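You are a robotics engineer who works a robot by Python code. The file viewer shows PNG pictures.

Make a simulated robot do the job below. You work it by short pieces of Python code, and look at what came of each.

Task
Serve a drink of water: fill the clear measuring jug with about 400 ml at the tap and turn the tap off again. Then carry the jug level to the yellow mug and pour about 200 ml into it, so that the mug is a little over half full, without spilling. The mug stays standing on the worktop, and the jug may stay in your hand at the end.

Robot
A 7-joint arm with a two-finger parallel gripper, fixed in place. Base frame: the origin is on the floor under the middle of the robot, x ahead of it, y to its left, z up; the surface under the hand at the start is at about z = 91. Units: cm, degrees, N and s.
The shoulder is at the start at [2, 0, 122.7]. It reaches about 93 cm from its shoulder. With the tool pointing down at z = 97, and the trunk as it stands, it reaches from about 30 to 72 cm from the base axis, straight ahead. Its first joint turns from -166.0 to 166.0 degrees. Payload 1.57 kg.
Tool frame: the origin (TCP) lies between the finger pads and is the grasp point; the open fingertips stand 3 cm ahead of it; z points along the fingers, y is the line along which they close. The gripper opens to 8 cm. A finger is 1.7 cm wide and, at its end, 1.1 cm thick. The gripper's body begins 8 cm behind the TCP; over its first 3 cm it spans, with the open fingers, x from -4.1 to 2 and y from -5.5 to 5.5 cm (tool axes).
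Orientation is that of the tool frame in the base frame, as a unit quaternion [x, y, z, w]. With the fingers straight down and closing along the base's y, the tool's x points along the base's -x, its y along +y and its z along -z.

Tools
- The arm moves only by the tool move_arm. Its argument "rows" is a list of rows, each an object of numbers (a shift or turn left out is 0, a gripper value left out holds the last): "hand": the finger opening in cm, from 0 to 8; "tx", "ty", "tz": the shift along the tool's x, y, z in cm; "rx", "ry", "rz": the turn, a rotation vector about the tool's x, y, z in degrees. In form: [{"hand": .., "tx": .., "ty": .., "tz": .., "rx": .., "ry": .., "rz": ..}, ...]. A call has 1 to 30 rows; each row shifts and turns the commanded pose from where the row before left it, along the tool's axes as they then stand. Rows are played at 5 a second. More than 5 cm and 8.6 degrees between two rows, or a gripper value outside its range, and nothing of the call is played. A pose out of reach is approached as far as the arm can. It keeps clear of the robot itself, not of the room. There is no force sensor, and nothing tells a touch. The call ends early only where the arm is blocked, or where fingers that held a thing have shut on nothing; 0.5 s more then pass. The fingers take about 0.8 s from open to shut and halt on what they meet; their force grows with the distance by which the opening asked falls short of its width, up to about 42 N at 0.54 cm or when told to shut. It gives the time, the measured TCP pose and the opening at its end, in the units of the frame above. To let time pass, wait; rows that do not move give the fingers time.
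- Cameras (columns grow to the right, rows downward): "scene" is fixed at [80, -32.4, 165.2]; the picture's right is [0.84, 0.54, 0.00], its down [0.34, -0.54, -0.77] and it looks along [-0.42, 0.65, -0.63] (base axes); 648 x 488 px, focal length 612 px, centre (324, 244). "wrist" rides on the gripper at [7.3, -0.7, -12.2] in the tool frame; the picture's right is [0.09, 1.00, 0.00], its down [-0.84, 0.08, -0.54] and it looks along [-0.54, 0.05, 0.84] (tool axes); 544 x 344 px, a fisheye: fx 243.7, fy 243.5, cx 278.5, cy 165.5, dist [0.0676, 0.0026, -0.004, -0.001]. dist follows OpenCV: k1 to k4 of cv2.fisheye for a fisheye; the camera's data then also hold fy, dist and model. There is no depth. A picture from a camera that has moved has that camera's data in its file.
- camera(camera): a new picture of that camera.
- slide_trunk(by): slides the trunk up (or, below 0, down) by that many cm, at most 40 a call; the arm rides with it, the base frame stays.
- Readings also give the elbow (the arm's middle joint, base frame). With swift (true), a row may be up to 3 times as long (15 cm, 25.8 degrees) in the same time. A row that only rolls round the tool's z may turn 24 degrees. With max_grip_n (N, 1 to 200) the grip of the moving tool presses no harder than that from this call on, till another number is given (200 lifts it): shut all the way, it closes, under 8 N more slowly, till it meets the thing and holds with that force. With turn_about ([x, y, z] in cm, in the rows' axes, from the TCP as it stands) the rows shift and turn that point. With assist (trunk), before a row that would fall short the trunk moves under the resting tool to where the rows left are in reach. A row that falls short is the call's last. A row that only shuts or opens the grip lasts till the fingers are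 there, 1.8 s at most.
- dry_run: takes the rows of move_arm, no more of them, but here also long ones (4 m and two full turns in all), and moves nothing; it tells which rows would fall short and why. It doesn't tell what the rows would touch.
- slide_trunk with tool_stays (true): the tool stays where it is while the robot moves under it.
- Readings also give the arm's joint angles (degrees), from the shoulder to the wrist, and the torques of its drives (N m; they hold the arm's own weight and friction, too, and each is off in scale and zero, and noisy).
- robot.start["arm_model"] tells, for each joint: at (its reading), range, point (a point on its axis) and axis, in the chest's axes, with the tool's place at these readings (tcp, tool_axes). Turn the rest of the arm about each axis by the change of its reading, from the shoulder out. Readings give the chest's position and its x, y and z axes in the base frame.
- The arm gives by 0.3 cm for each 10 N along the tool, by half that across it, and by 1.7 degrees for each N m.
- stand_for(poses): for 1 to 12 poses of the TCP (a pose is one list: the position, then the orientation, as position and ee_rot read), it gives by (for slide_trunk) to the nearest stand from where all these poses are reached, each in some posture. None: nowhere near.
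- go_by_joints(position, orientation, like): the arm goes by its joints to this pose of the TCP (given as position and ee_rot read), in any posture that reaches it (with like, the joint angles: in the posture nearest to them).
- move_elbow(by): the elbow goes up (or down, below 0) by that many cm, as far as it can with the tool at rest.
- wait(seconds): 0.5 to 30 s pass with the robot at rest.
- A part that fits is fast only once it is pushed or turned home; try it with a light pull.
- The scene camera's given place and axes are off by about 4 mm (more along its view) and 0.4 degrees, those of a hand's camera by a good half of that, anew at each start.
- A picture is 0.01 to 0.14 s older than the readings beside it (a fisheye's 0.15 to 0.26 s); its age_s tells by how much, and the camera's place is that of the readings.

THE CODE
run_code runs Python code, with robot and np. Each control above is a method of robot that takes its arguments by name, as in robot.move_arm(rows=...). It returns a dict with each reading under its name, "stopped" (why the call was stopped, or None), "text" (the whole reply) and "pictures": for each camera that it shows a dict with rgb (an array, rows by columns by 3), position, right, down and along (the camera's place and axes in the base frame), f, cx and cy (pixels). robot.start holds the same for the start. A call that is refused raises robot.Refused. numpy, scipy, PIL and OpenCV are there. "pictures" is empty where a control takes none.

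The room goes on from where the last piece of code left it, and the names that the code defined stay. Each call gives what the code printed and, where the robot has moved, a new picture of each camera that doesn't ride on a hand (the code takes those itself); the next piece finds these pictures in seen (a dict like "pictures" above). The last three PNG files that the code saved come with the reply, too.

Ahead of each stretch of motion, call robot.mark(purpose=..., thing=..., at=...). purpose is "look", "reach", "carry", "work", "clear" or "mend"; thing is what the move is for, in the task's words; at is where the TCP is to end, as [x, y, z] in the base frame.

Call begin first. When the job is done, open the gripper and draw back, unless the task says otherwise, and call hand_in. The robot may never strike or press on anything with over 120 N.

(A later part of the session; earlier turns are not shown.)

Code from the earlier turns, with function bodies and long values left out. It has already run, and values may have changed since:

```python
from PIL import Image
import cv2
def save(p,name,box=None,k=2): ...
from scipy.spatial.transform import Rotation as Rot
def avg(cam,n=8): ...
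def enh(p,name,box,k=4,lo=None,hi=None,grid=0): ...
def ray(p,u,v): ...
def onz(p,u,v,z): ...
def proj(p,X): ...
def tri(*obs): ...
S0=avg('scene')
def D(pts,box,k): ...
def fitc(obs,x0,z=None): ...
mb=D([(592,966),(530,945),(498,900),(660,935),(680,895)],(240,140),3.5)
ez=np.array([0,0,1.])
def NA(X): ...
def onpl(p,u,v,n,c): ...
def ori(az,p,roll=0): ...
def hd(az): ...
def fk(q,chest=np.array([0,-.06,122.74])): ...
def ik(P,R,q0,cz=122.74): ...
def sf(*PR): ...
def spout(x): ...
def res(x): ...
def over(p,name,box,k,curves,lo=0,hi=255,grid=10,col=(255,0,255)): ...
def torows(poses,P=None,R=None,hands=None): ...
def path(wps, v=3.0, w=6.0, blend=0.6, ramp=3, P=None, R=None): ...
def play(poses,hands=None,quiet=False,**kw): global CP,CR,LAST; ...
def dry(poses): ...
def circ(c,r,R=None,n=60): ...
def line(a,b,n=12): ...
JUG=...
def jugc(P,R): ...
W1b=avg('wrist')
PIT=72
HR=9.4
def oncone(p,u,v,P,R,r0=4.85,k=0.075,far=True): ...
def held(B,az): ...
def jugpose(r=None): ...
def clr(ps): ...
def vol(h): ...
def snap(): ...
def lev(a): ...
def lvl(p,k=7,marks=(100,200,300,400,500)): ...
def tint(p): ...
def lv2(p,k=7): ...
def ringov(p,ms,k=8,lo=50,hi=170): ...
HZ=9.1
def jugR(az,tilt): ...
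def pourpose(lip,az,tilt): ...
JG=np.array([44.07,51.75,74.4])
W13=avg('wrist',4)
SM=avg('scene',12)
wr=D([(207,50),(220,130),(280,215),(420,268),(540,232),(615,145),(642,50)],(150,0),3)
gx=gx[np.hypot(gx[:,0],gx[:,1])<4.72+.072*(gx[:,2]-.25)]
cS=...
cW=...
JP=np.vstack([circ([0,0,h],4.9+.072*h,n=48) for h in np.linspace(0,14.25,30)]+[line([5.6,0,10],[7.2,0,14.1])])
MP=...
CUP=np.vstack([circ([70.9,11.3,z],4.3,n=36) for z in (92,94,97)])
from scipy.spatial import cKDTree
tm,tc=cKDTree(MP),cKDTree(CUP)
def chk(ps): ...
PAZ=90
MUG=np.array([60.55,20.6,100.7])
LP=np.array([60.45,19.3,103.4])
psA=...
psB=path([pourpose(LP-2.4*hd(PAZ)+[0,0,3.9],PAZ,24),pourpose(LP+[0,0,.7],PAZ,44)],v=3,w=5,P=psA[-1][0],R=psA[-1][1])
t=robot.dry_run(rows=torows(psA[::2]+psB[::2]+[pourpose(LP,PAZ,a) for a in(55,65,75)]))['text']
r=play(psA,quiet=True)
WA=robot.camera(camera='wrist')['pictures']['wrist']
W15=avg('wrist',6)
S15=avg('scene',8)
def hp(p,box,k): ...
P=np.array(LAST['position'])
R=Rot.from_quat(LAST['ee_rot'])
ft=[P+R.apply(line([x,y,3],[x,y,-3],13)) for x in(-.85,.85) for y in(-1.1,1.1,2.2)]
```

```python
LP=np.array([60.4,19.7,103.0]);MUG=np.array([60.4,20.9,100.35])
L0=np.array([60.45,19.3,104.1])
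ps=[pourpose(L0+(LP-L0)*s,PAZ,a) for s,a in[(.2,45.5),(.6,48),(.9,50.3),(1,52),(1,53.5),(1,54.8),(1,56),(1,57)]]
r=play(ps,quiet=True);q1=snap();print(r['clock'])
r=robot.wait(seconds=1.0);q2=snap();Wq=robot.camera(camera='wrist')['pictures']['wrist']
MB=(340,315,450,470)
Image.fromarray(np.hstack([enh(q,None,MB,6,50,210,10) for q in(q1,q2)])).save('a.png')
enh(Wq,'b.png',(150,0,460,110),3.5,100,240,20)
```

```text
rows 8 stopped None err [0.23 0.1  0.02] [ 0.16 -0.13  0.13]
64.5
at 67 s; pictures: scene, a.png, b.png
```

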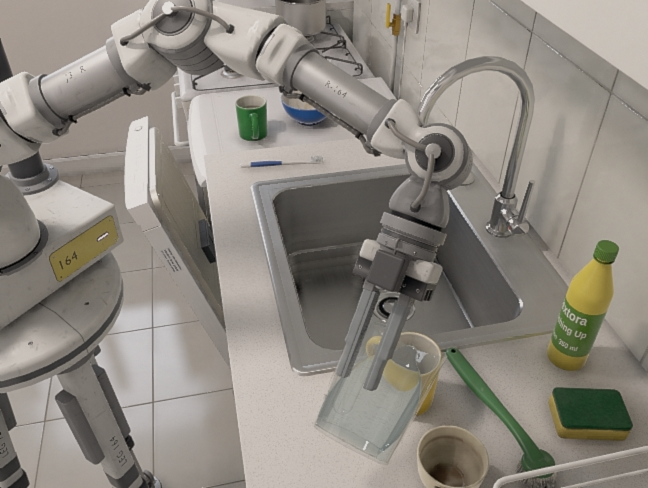

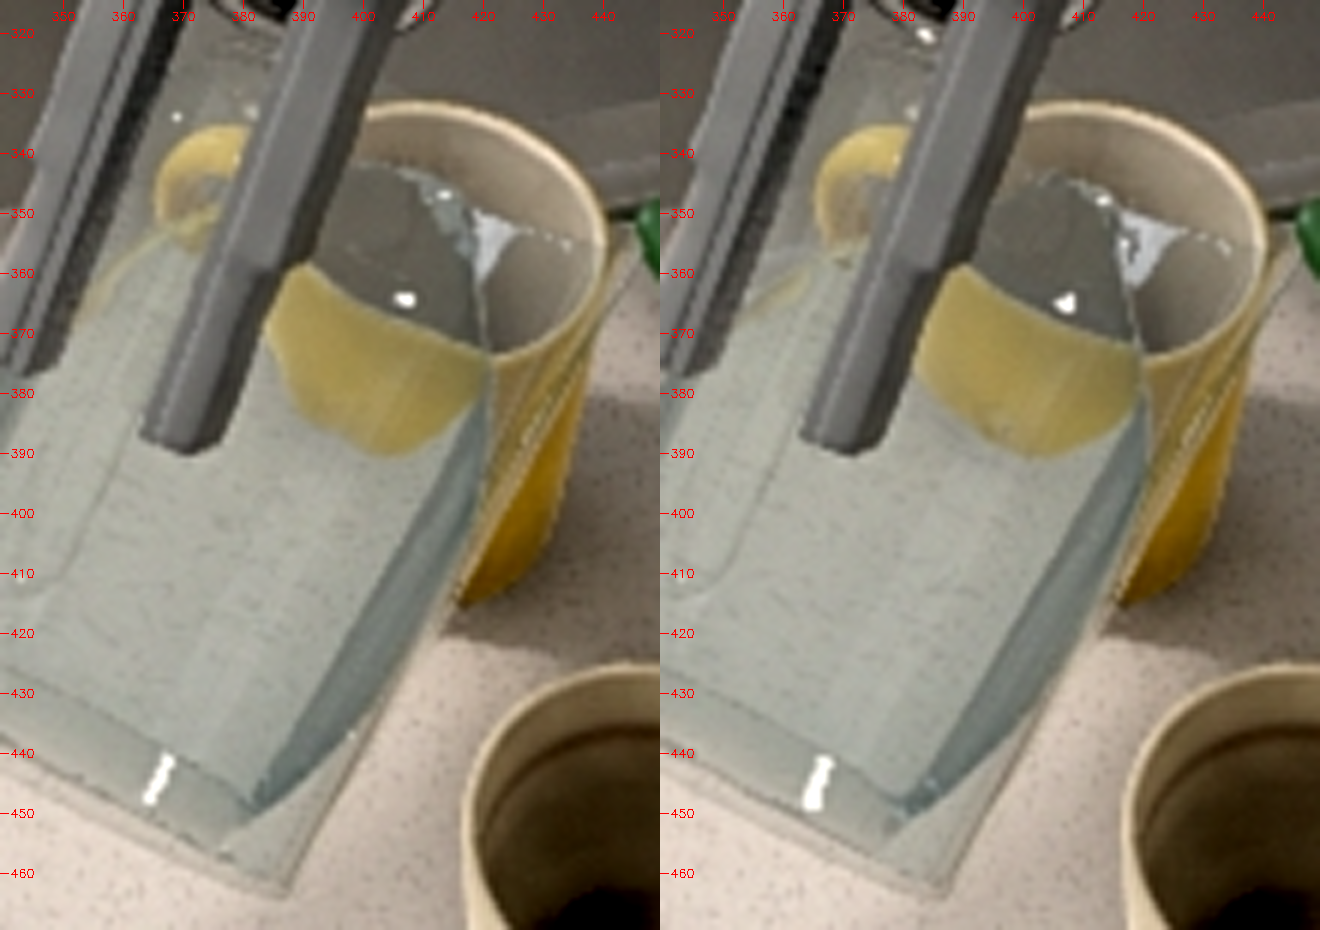

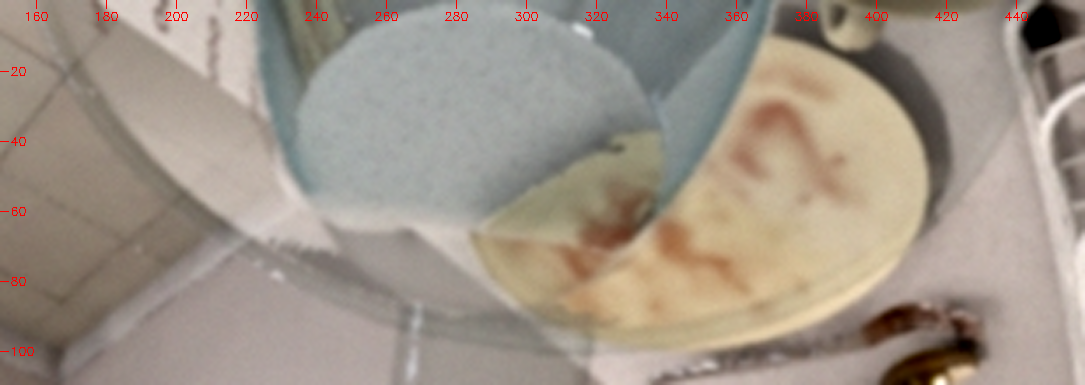

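```python
rp=D([(46,0),(98,112),(176,200),(315,295),(525,342),(665,336),(805,291),(945,192),(1015,88),(1040,0)],(150,0),3.5)
bp=D([(289,125),(300,45),(672,125),(660,60),(640,225),(590,275),(310,210)],(150,0),3.5)
# wrist camera in the nominal level jug frame (x toward the spout)
Rt=ori(0,PIT);CJ=dict(W13);Rw=Rot.from_quat([0,0,0,1])
Rz=jugR(90,0).inv()
CJ['position']=Rz.apply(W13['position']-JG)
for k in('right','down','along'): CJ[k]=Rz.apply(W13[k])
for z in(13.4,13.8,14.2): print('rim',z,fitc([(CJ,rp)],[0,0,0,6],z)[0][[0,1,3]])
for z in(-.5,-.2,.2): print('base',z,fitc([(CJ,bp)],[0,0,0,5],z)[0][[0,1,3]])
for z in(4.9,5.2,5.5,5.8): print('ring',z,fitc([(CJ,wr)],[0,0,0,5],z)[0][[0,1,3]])
Wq=avg('wrist',4);Sq=avg('scene',4)
Image.fromarray(np.vstack([hp(Wq,(200,0,400,100),5),enh(Wq,None,(200,0,400,100),5,100,240,10)])).save('a.png')
enh(Sq,'b.png',(310,320,450,470),7,60,210,10)
```

```text
rim 13.4 [ 0.23 -0.4   6.42]
rim 13.8 [-0.05 -0.36  6.15]
rim 14.2 [-0.33 -0.32  5.88]
base -0.5 [ 0.36 -0.31  5.25]
base -0.2 [ 0.27 -0.3   5.19]
base 0.2 [ 0.16 -0.28  5.1 ]
ring 4.9 [ 0.06 -0.3   5.37]
ring 5.2 [-0.05 -0.29  5.28]
ring 5.5 [-0.16 -0.27  5.19]
ring 5.8 [-0.27 -0.26  5.1 ]
at 72 s; pictures: a.png, b.png
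```

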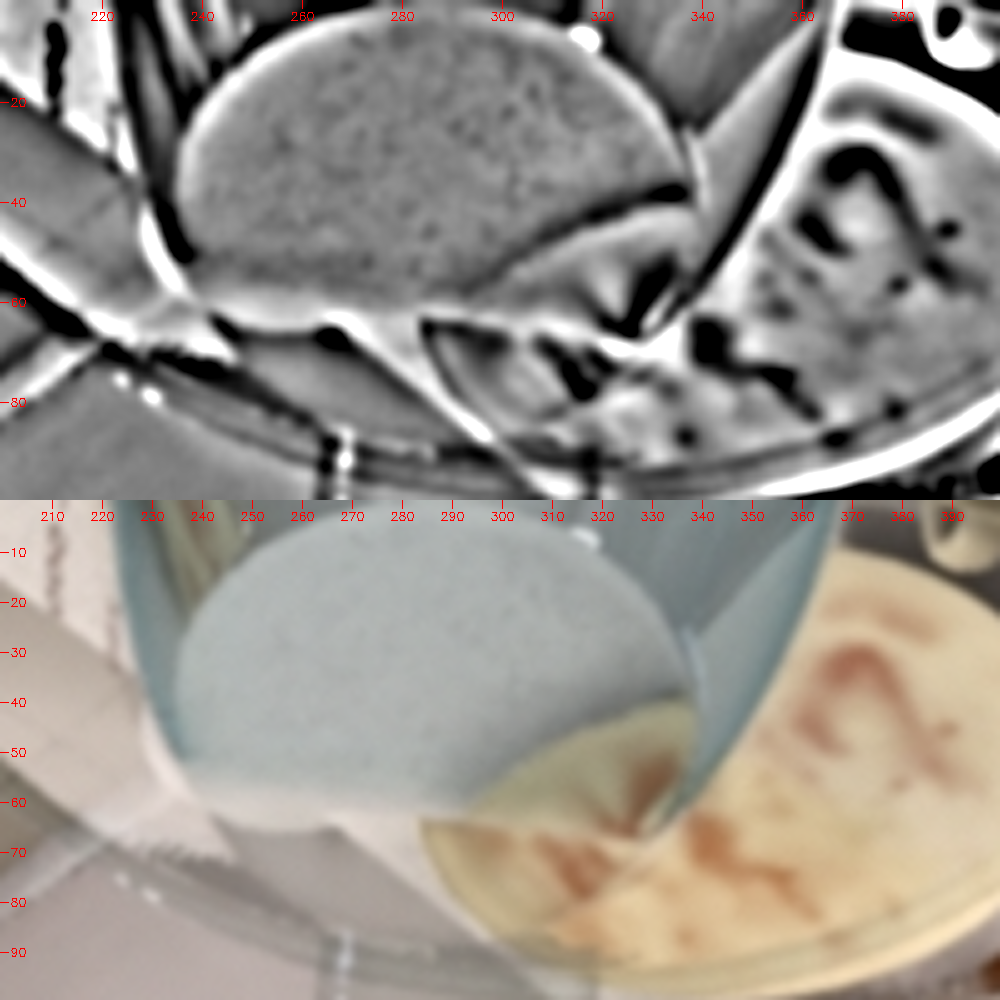

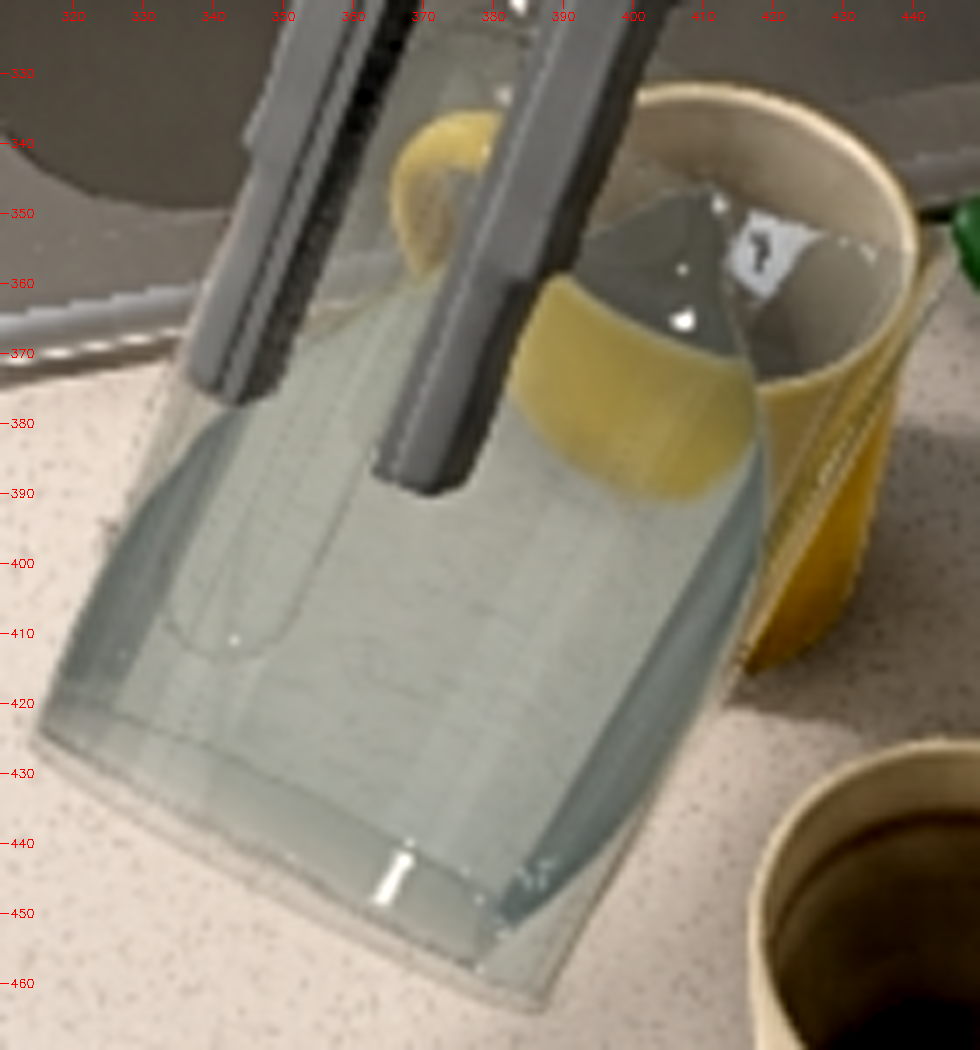

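```python
def Hof(V,t):
    a=np.radians(t);H=-gx[::7,0]*np.sin(a)+gx[::7,2]*np.cos(a);return np.partition(H,int(V*1000/7))[int(V*1000/7)]
def outline(V,t):
    a=np.radians(t);H=Hof(V,t);ph=np.linspace(0,2*np.pi,120);c=np.cos(ph)
    z=(H+4.70*c*np.sin(a))/(np.cos(a)-.072*c*np.sin(a));r=4.70+.072*z;X=np.c_[r*c,r*np.sin(ph),z][(z>.25)&(z<14.25)]
    if t>1:
        x=(.25*np.cos(a)-H)/np.sin(a)
        if abs(x)<4.7:y=(4.72**2-x*x)**.5;X=np.r_[X,line([x,-y,.25],[x,y,.25])]
    return X
def ovs(p,pose,t,Vs,box=(310,320,450,480),k=5):
    Rj=pose[1]*ori(0,PIT).inv();B=pose[0]-Rj.apply([-HR,0,HZ+.45])
    a=enh(p,None,box,k,60,210,10)
    for X,col in [(outline(V,t),c) for V,c in zip(Vs,[(255,0,0),(0,0,255),(0,160,0)])]+[(np.r_[JUG[0],JUG[1],JUG[2]],(255,0,255))]:
        for u,v in proj(p,Rj.apply(X)+B): cv2.circle(a,(int((u-box[0]+.5)*k),int((v-box[1]+.5)*k)),1,col,-1)
    return a
def ovw(p,t,Vs,box=(200,0,400,100),k=4):
    a=enh(p,None,box,k,100,240,20)
    for X,col in [(outline(V,t),c) for V,c in zip(Vs,[(255,0,0),(0,0,255),(0,160,0)])]:
        for u,v in proj(CJ,X+[-.2,-.28,.25]): cv2.circle(a,(int((u-box[0]+.5)*k),int((v-box[1]+.5)*k)),1,col,-1)
    return a
P44=(np.array([60.59,4.04,112.0]),Rot.from_quat([0.688,0.691,-0.157,0.157]))
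def mp(): return np.array(LAST['position']),Rot.from_quat(LAST['ee_rot'])
Image.fromarray(np.hstack([ovs(S15,P44,43.7,[400]),ovs(Sq,mp(),56.8,[400,340])])).save('a.png')
Image.fromarray(np.vstack([ovw(WA,0,[400]),ovw(W15,43.7,[400]),ovw(Wq,56.8,[400,340])])).save('b.png')
```

```text
at 72 s; pictures: a.png, b.png
```

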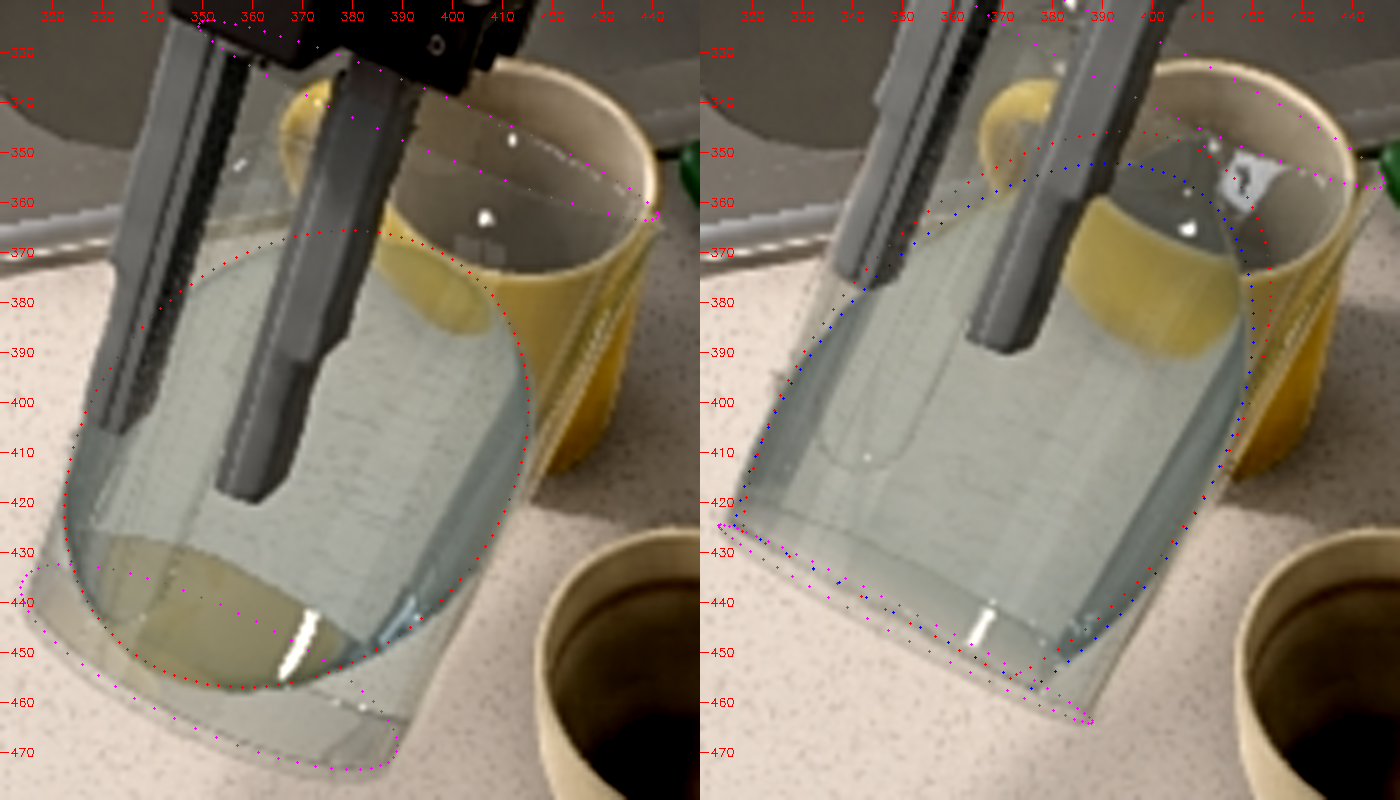

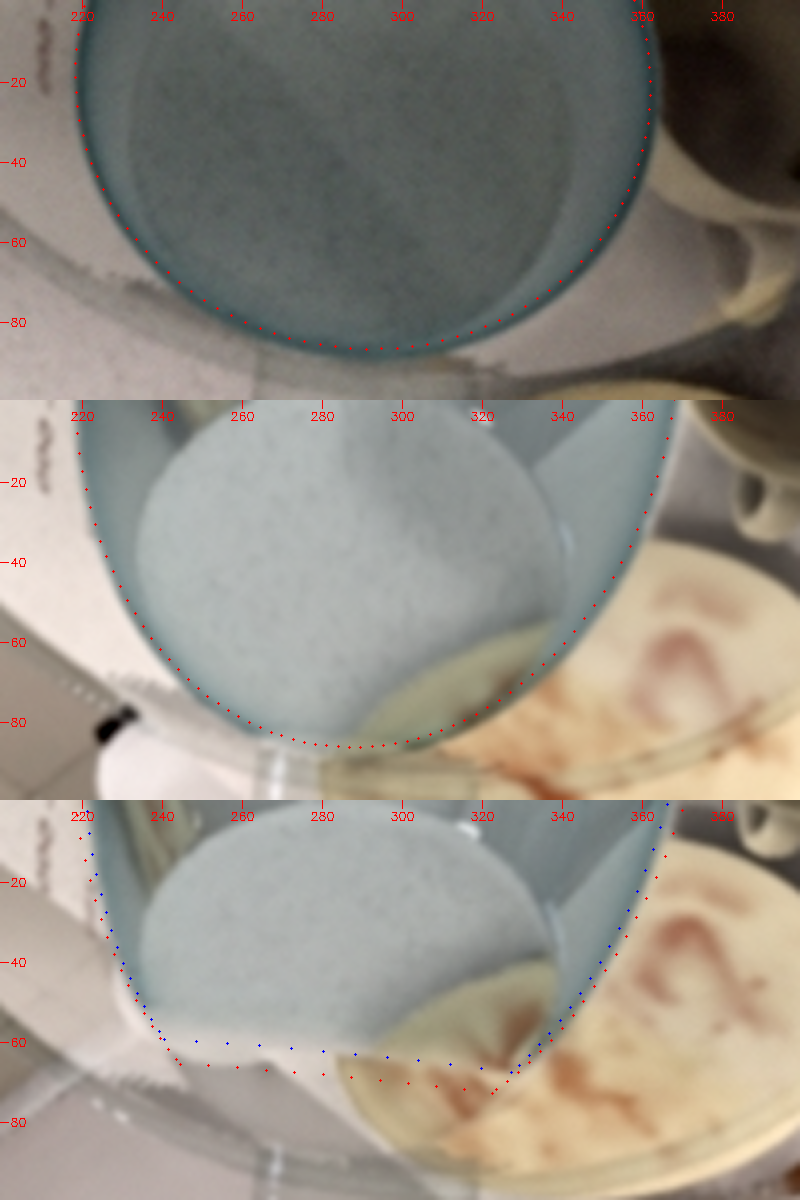

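```python
ps=[pourpose(LP,PAZ,a) for a in (57.5,58.3,59.2,60.1,61,61.8,62.5,63,63.3)]
r=play(ps,quiet=True);q3=snap();print(r['clock'])
r=robot.wait(seconds=3);q4=snap();W16=robot.camera(camera='wrist')['pictures']['wrist']
def tiltnow(): return np.degrees(np.arccos((mp()[1]*ori(0,PIT).inv()).apply(ez)[2]))
print(tiltnow())
Image.fromarray(np.hstack([ovs(q3,mp(),tiltnow(),[250,200],(305,300,455,460)),ovs(q4,mp(),tiltnow(),[250,200],(305,300,455,460))])).save('a.png')
Image.fromarray(ovw(W16,tiltnow(),[250,200])).save('b.png')
over(q4,'c.png',(375,325,450,385),12,[circ(MUG-[0,0,d],3.58,n=40) for d in (0,3.65)],40,210)
```

```text
rows 9 stopped None err [ 0.1   0.15 -0.03] [ 0.04 -0.12  0.14]
76.9
63.25863708777948
at 81 s; pictures: scene, a.png, b.png, c.png
```

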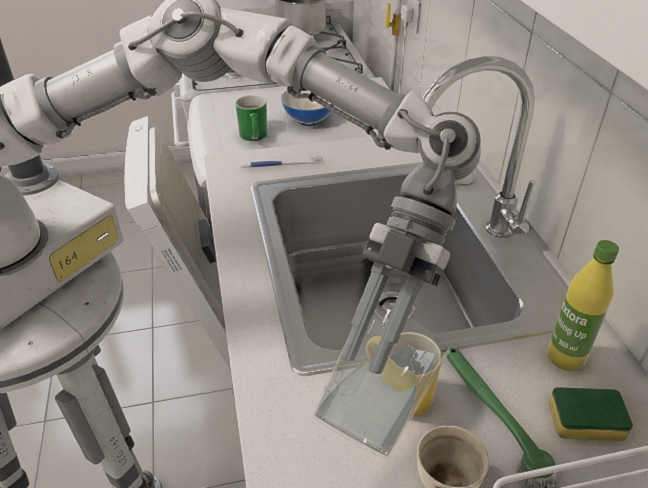

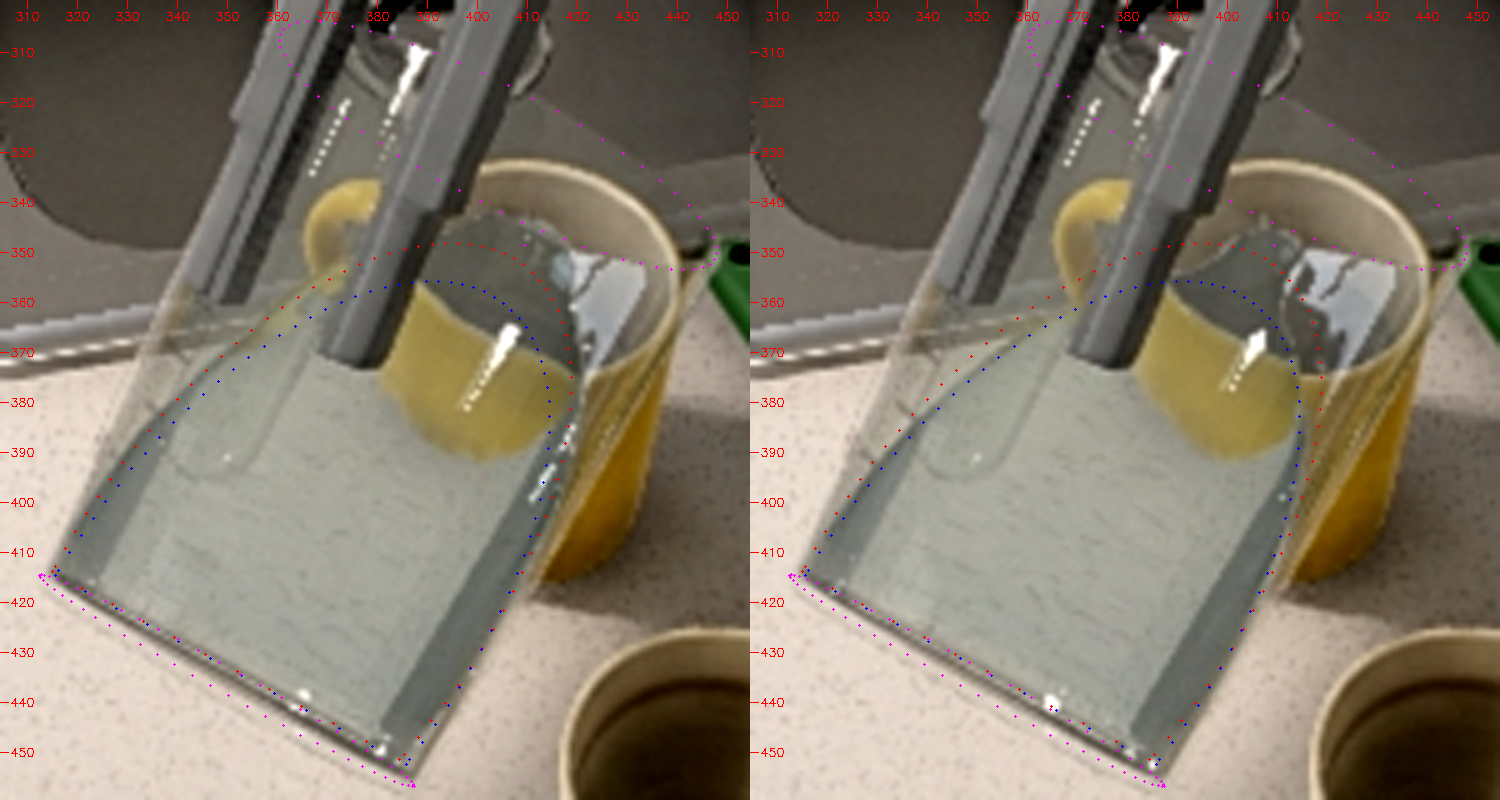

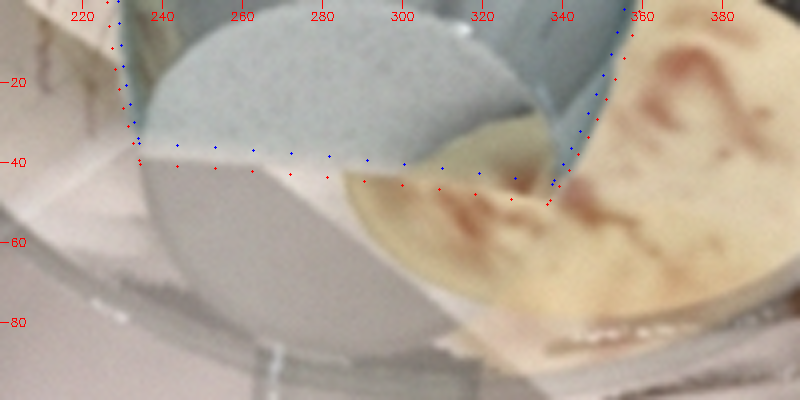

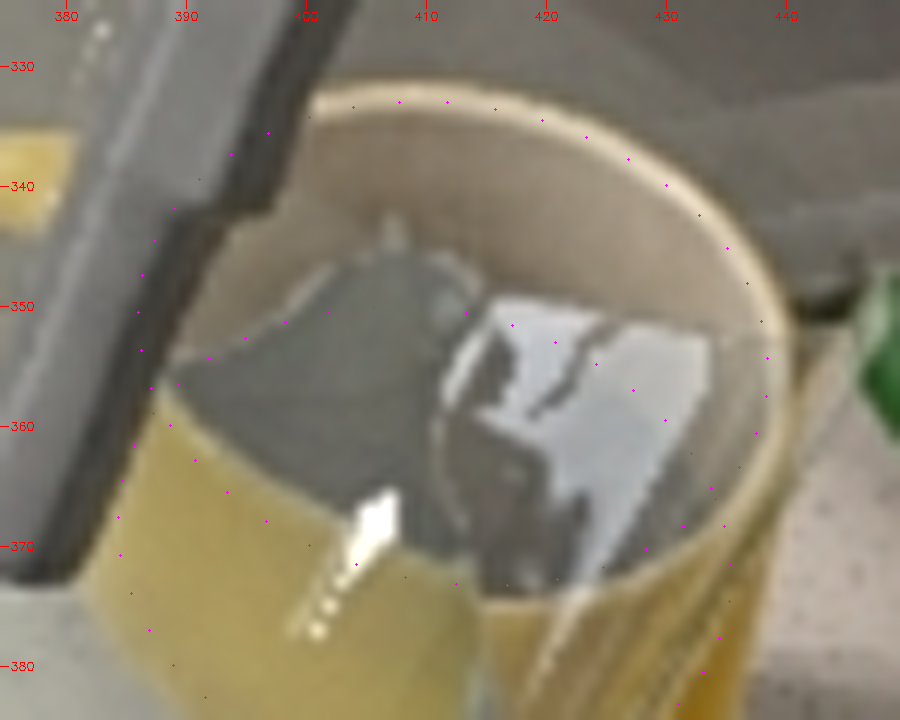

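```python
S17=avg('scene',8)
def mugdepth(p,u,v,off=(0,0.3)):
    o=p['position']-MUG;d=ray(p,u-off[0],v-off[1]);t=max(np.roots([d[0]**2+d[1]**2,2*(o[0]*d[0]+o[1]*d[1]),o[0]**2+o[1]**2-3.58**2]).real);return round(-(o+t*d)[2],2)
a=S17['f32'];t=np.log((a[...,2]+a[...,1]+1)/2/(a[...,0]+1))
over(S17,'a.png',(375,325,450,385),12,[circ(MUG-[0,0,d],3.58,n=40) for d in (0,3.65)],70,180)
q=dict(S17);q['f32']=np.repeat(t[...,None],3,2)
over(q,'b.png',(375,325,450,385),12,[circ(MUG-[0,0,d],3.58,n=40) for d in (0,3.65)],-.2,.05)
Image.fromarray(ovs(S17,mp(),tiltnow(),[200,170],(305,300,455,460),6)).save('c.png')
```

```text
at 86 s; pictures: a.png, b.png, c.png
```

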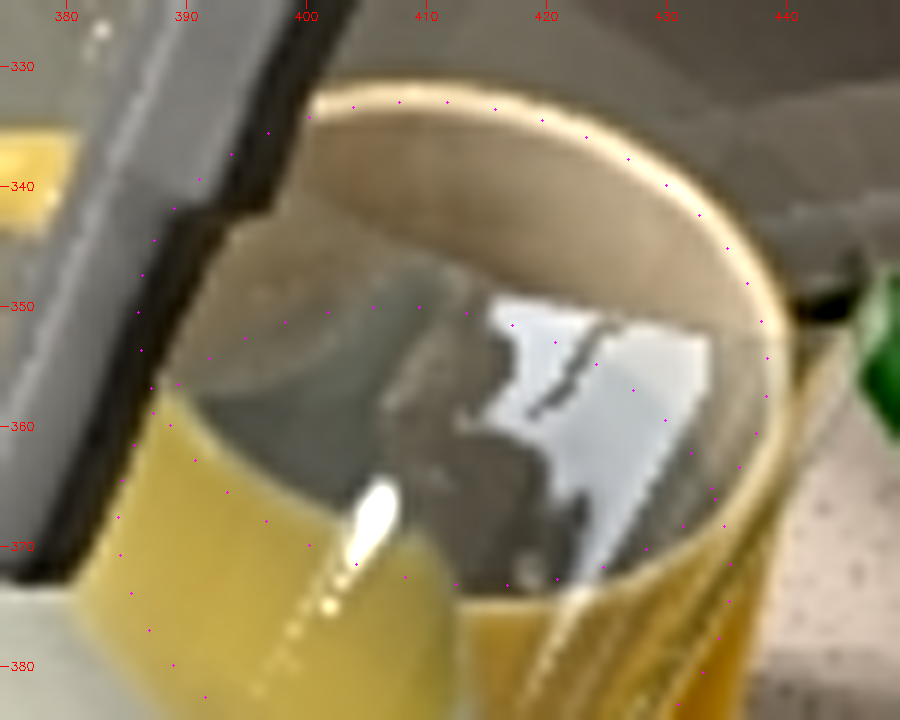

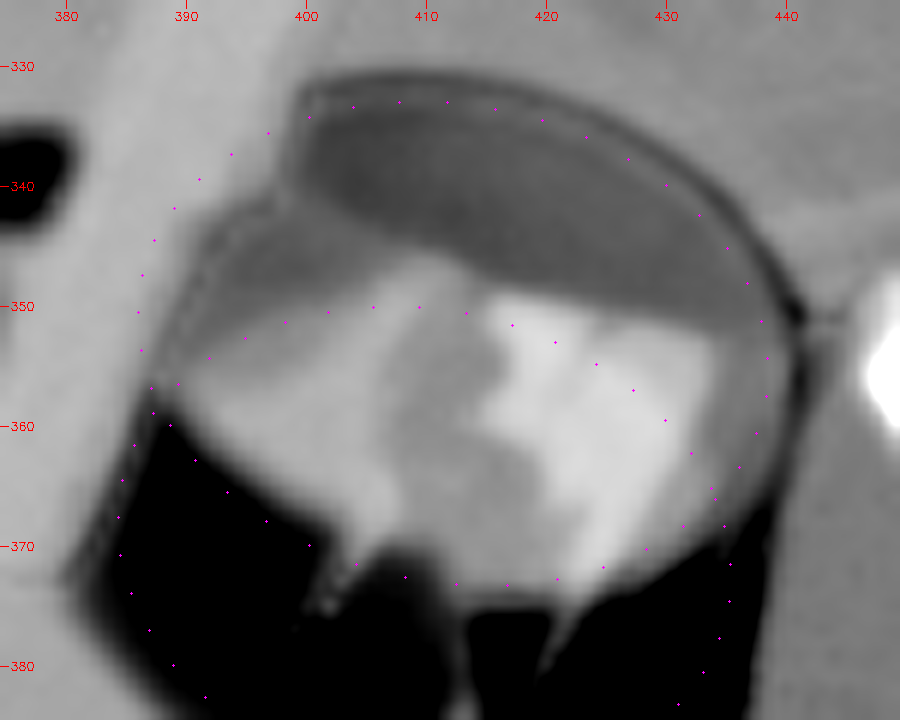

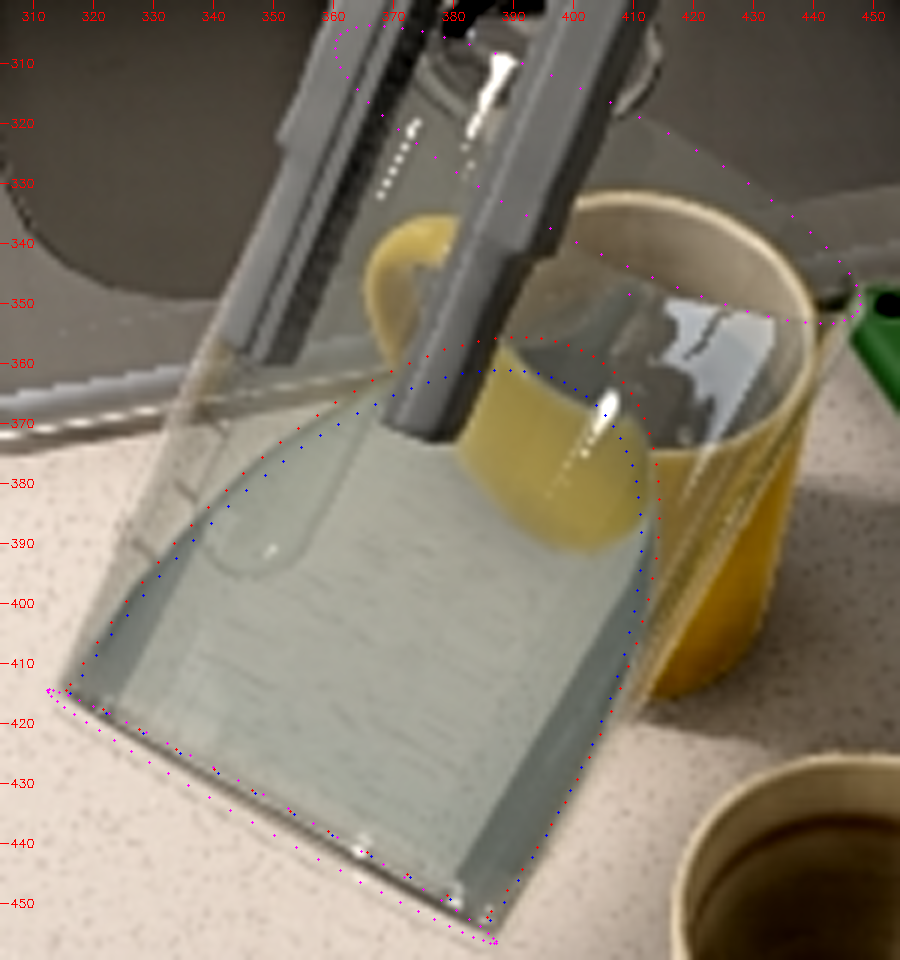

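```python
END=held([54,5.5,98],PAZ)
ps=path([pourpose(LP+[0,0,.5],PAZ,52),pourpose(LP+[0,-.5,1.6],PAZ,42),pourpose(LP+[-1.5,-3.4,4.8],PAZ,23),END],v=3,w=5,blend=.5)
chk(ps[::2]);dry(ps)
robot.mark(purpose='clear',thing='clear measuring jug',at=list(map(float,END[0])))
play(ps)
S18=avg('scene',10);W18=avg('wrist',4)
Image.fromarray(np.hstack([enh(S18,None,(375,325,450,385),9,20,190,10)])).save('c.png')
over(S18,'c.png',(375,325,450,385),12,[circ(MUG-[0,0,d],3.58,n=40) for d in (0,3.65)],20,190)
save(S18,'a.png')
Image.fromarray(np.vstack([ovw(W18,0,[200,150]),enh(W18,None,(0,0,544,344),800/544,0,255)])).save('b.png')
```

```text
[ 60.4   3.9 102.9] 63 mug 1.6 cup 5.2 low 98.6
[ 60.4   4.1 101.3] 56 mug 1.5 cup 4.3 low 97.3
[60.4  4.3 99.5] 46 mug 1.7 cup 3.5 low 96.0
[60.   4.4 98.4] 37 mug 2.6 cup 3.6 low 95.5
[59.2  4.3 97.8] 27 mug 4.0 cup 4.2 low 95.6
[57.6  4.7 97.5] 17 mug 5.2 cup 5.6 low 96.1
[55.6  5.2 97.7] 7 mug 6.3 cup 7.3 low 97.1
[54.1  5.5 98. ] 0 mug 7.2 cup 8.7 low 97.9
every row is in reach
clock: 93.1
position: [54.24, -3.85, 107.0]
ee_rot: [0.698, 0.7, 0.108, -0.11]
finger_gap: 2.21
joint angles: [-6.3, 42.1, -26.0, 91.9, 40.0, 61.0, 52.0]
joint torques: [-0.14, -16.87, -2.29, -5.83, 0.58, 0.76, -0.08]
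elbow: [28.41, 1.09, 147.34]
joints allow a turn about the tool's z of: [130.0, -290.0]
trunk travel left (down, up): [-40.7, 7.3]
chest position: [0.02, 0.1, 122.56]
chest axes: [[1.0, 0.0, -0.0002], [0.0, 1.0, 0.0], [0.0002, 0.0, 1.0]]
rows 16 stopped None err [ 0.24  0.05 -0.1 ] [-0.27  0.13  0.19]
at 93 s; pictures: scene, c.png, a.png, b.png
```

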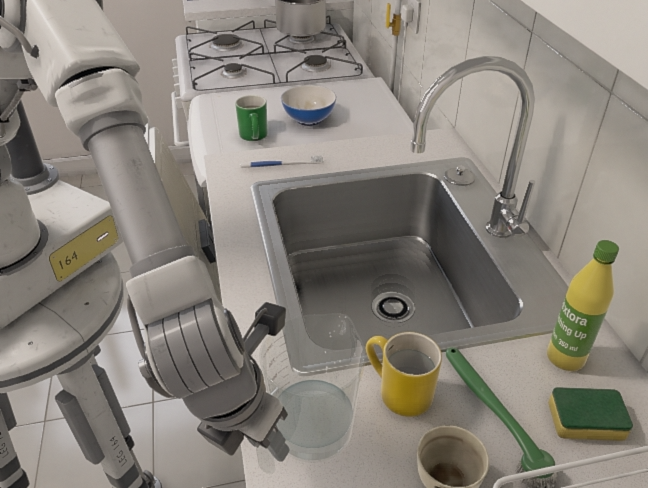

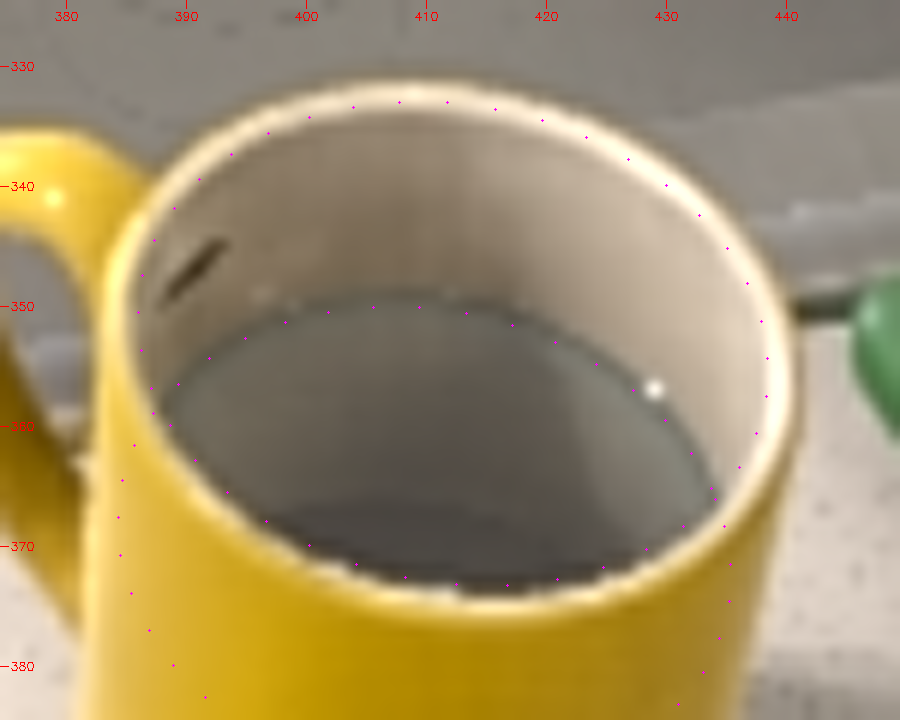

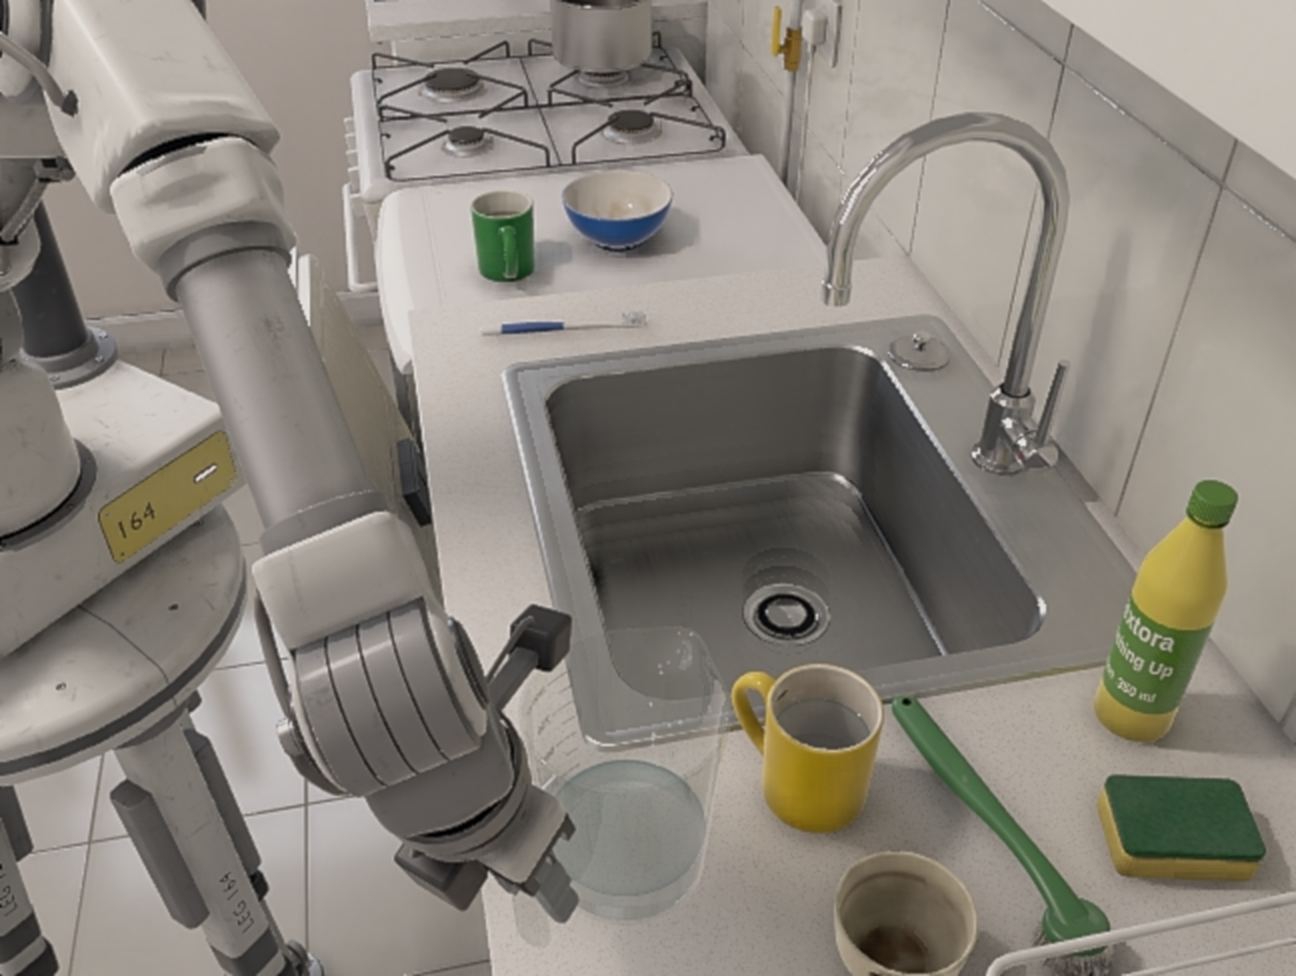

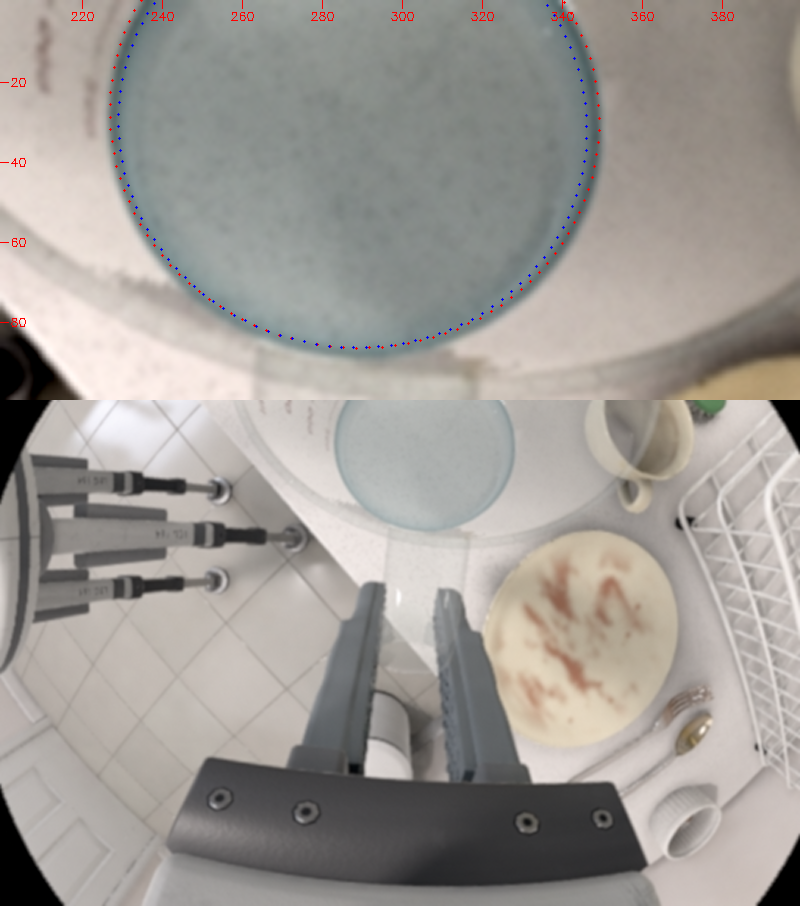

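Request:
hand_in()

```text
Handed in.
```

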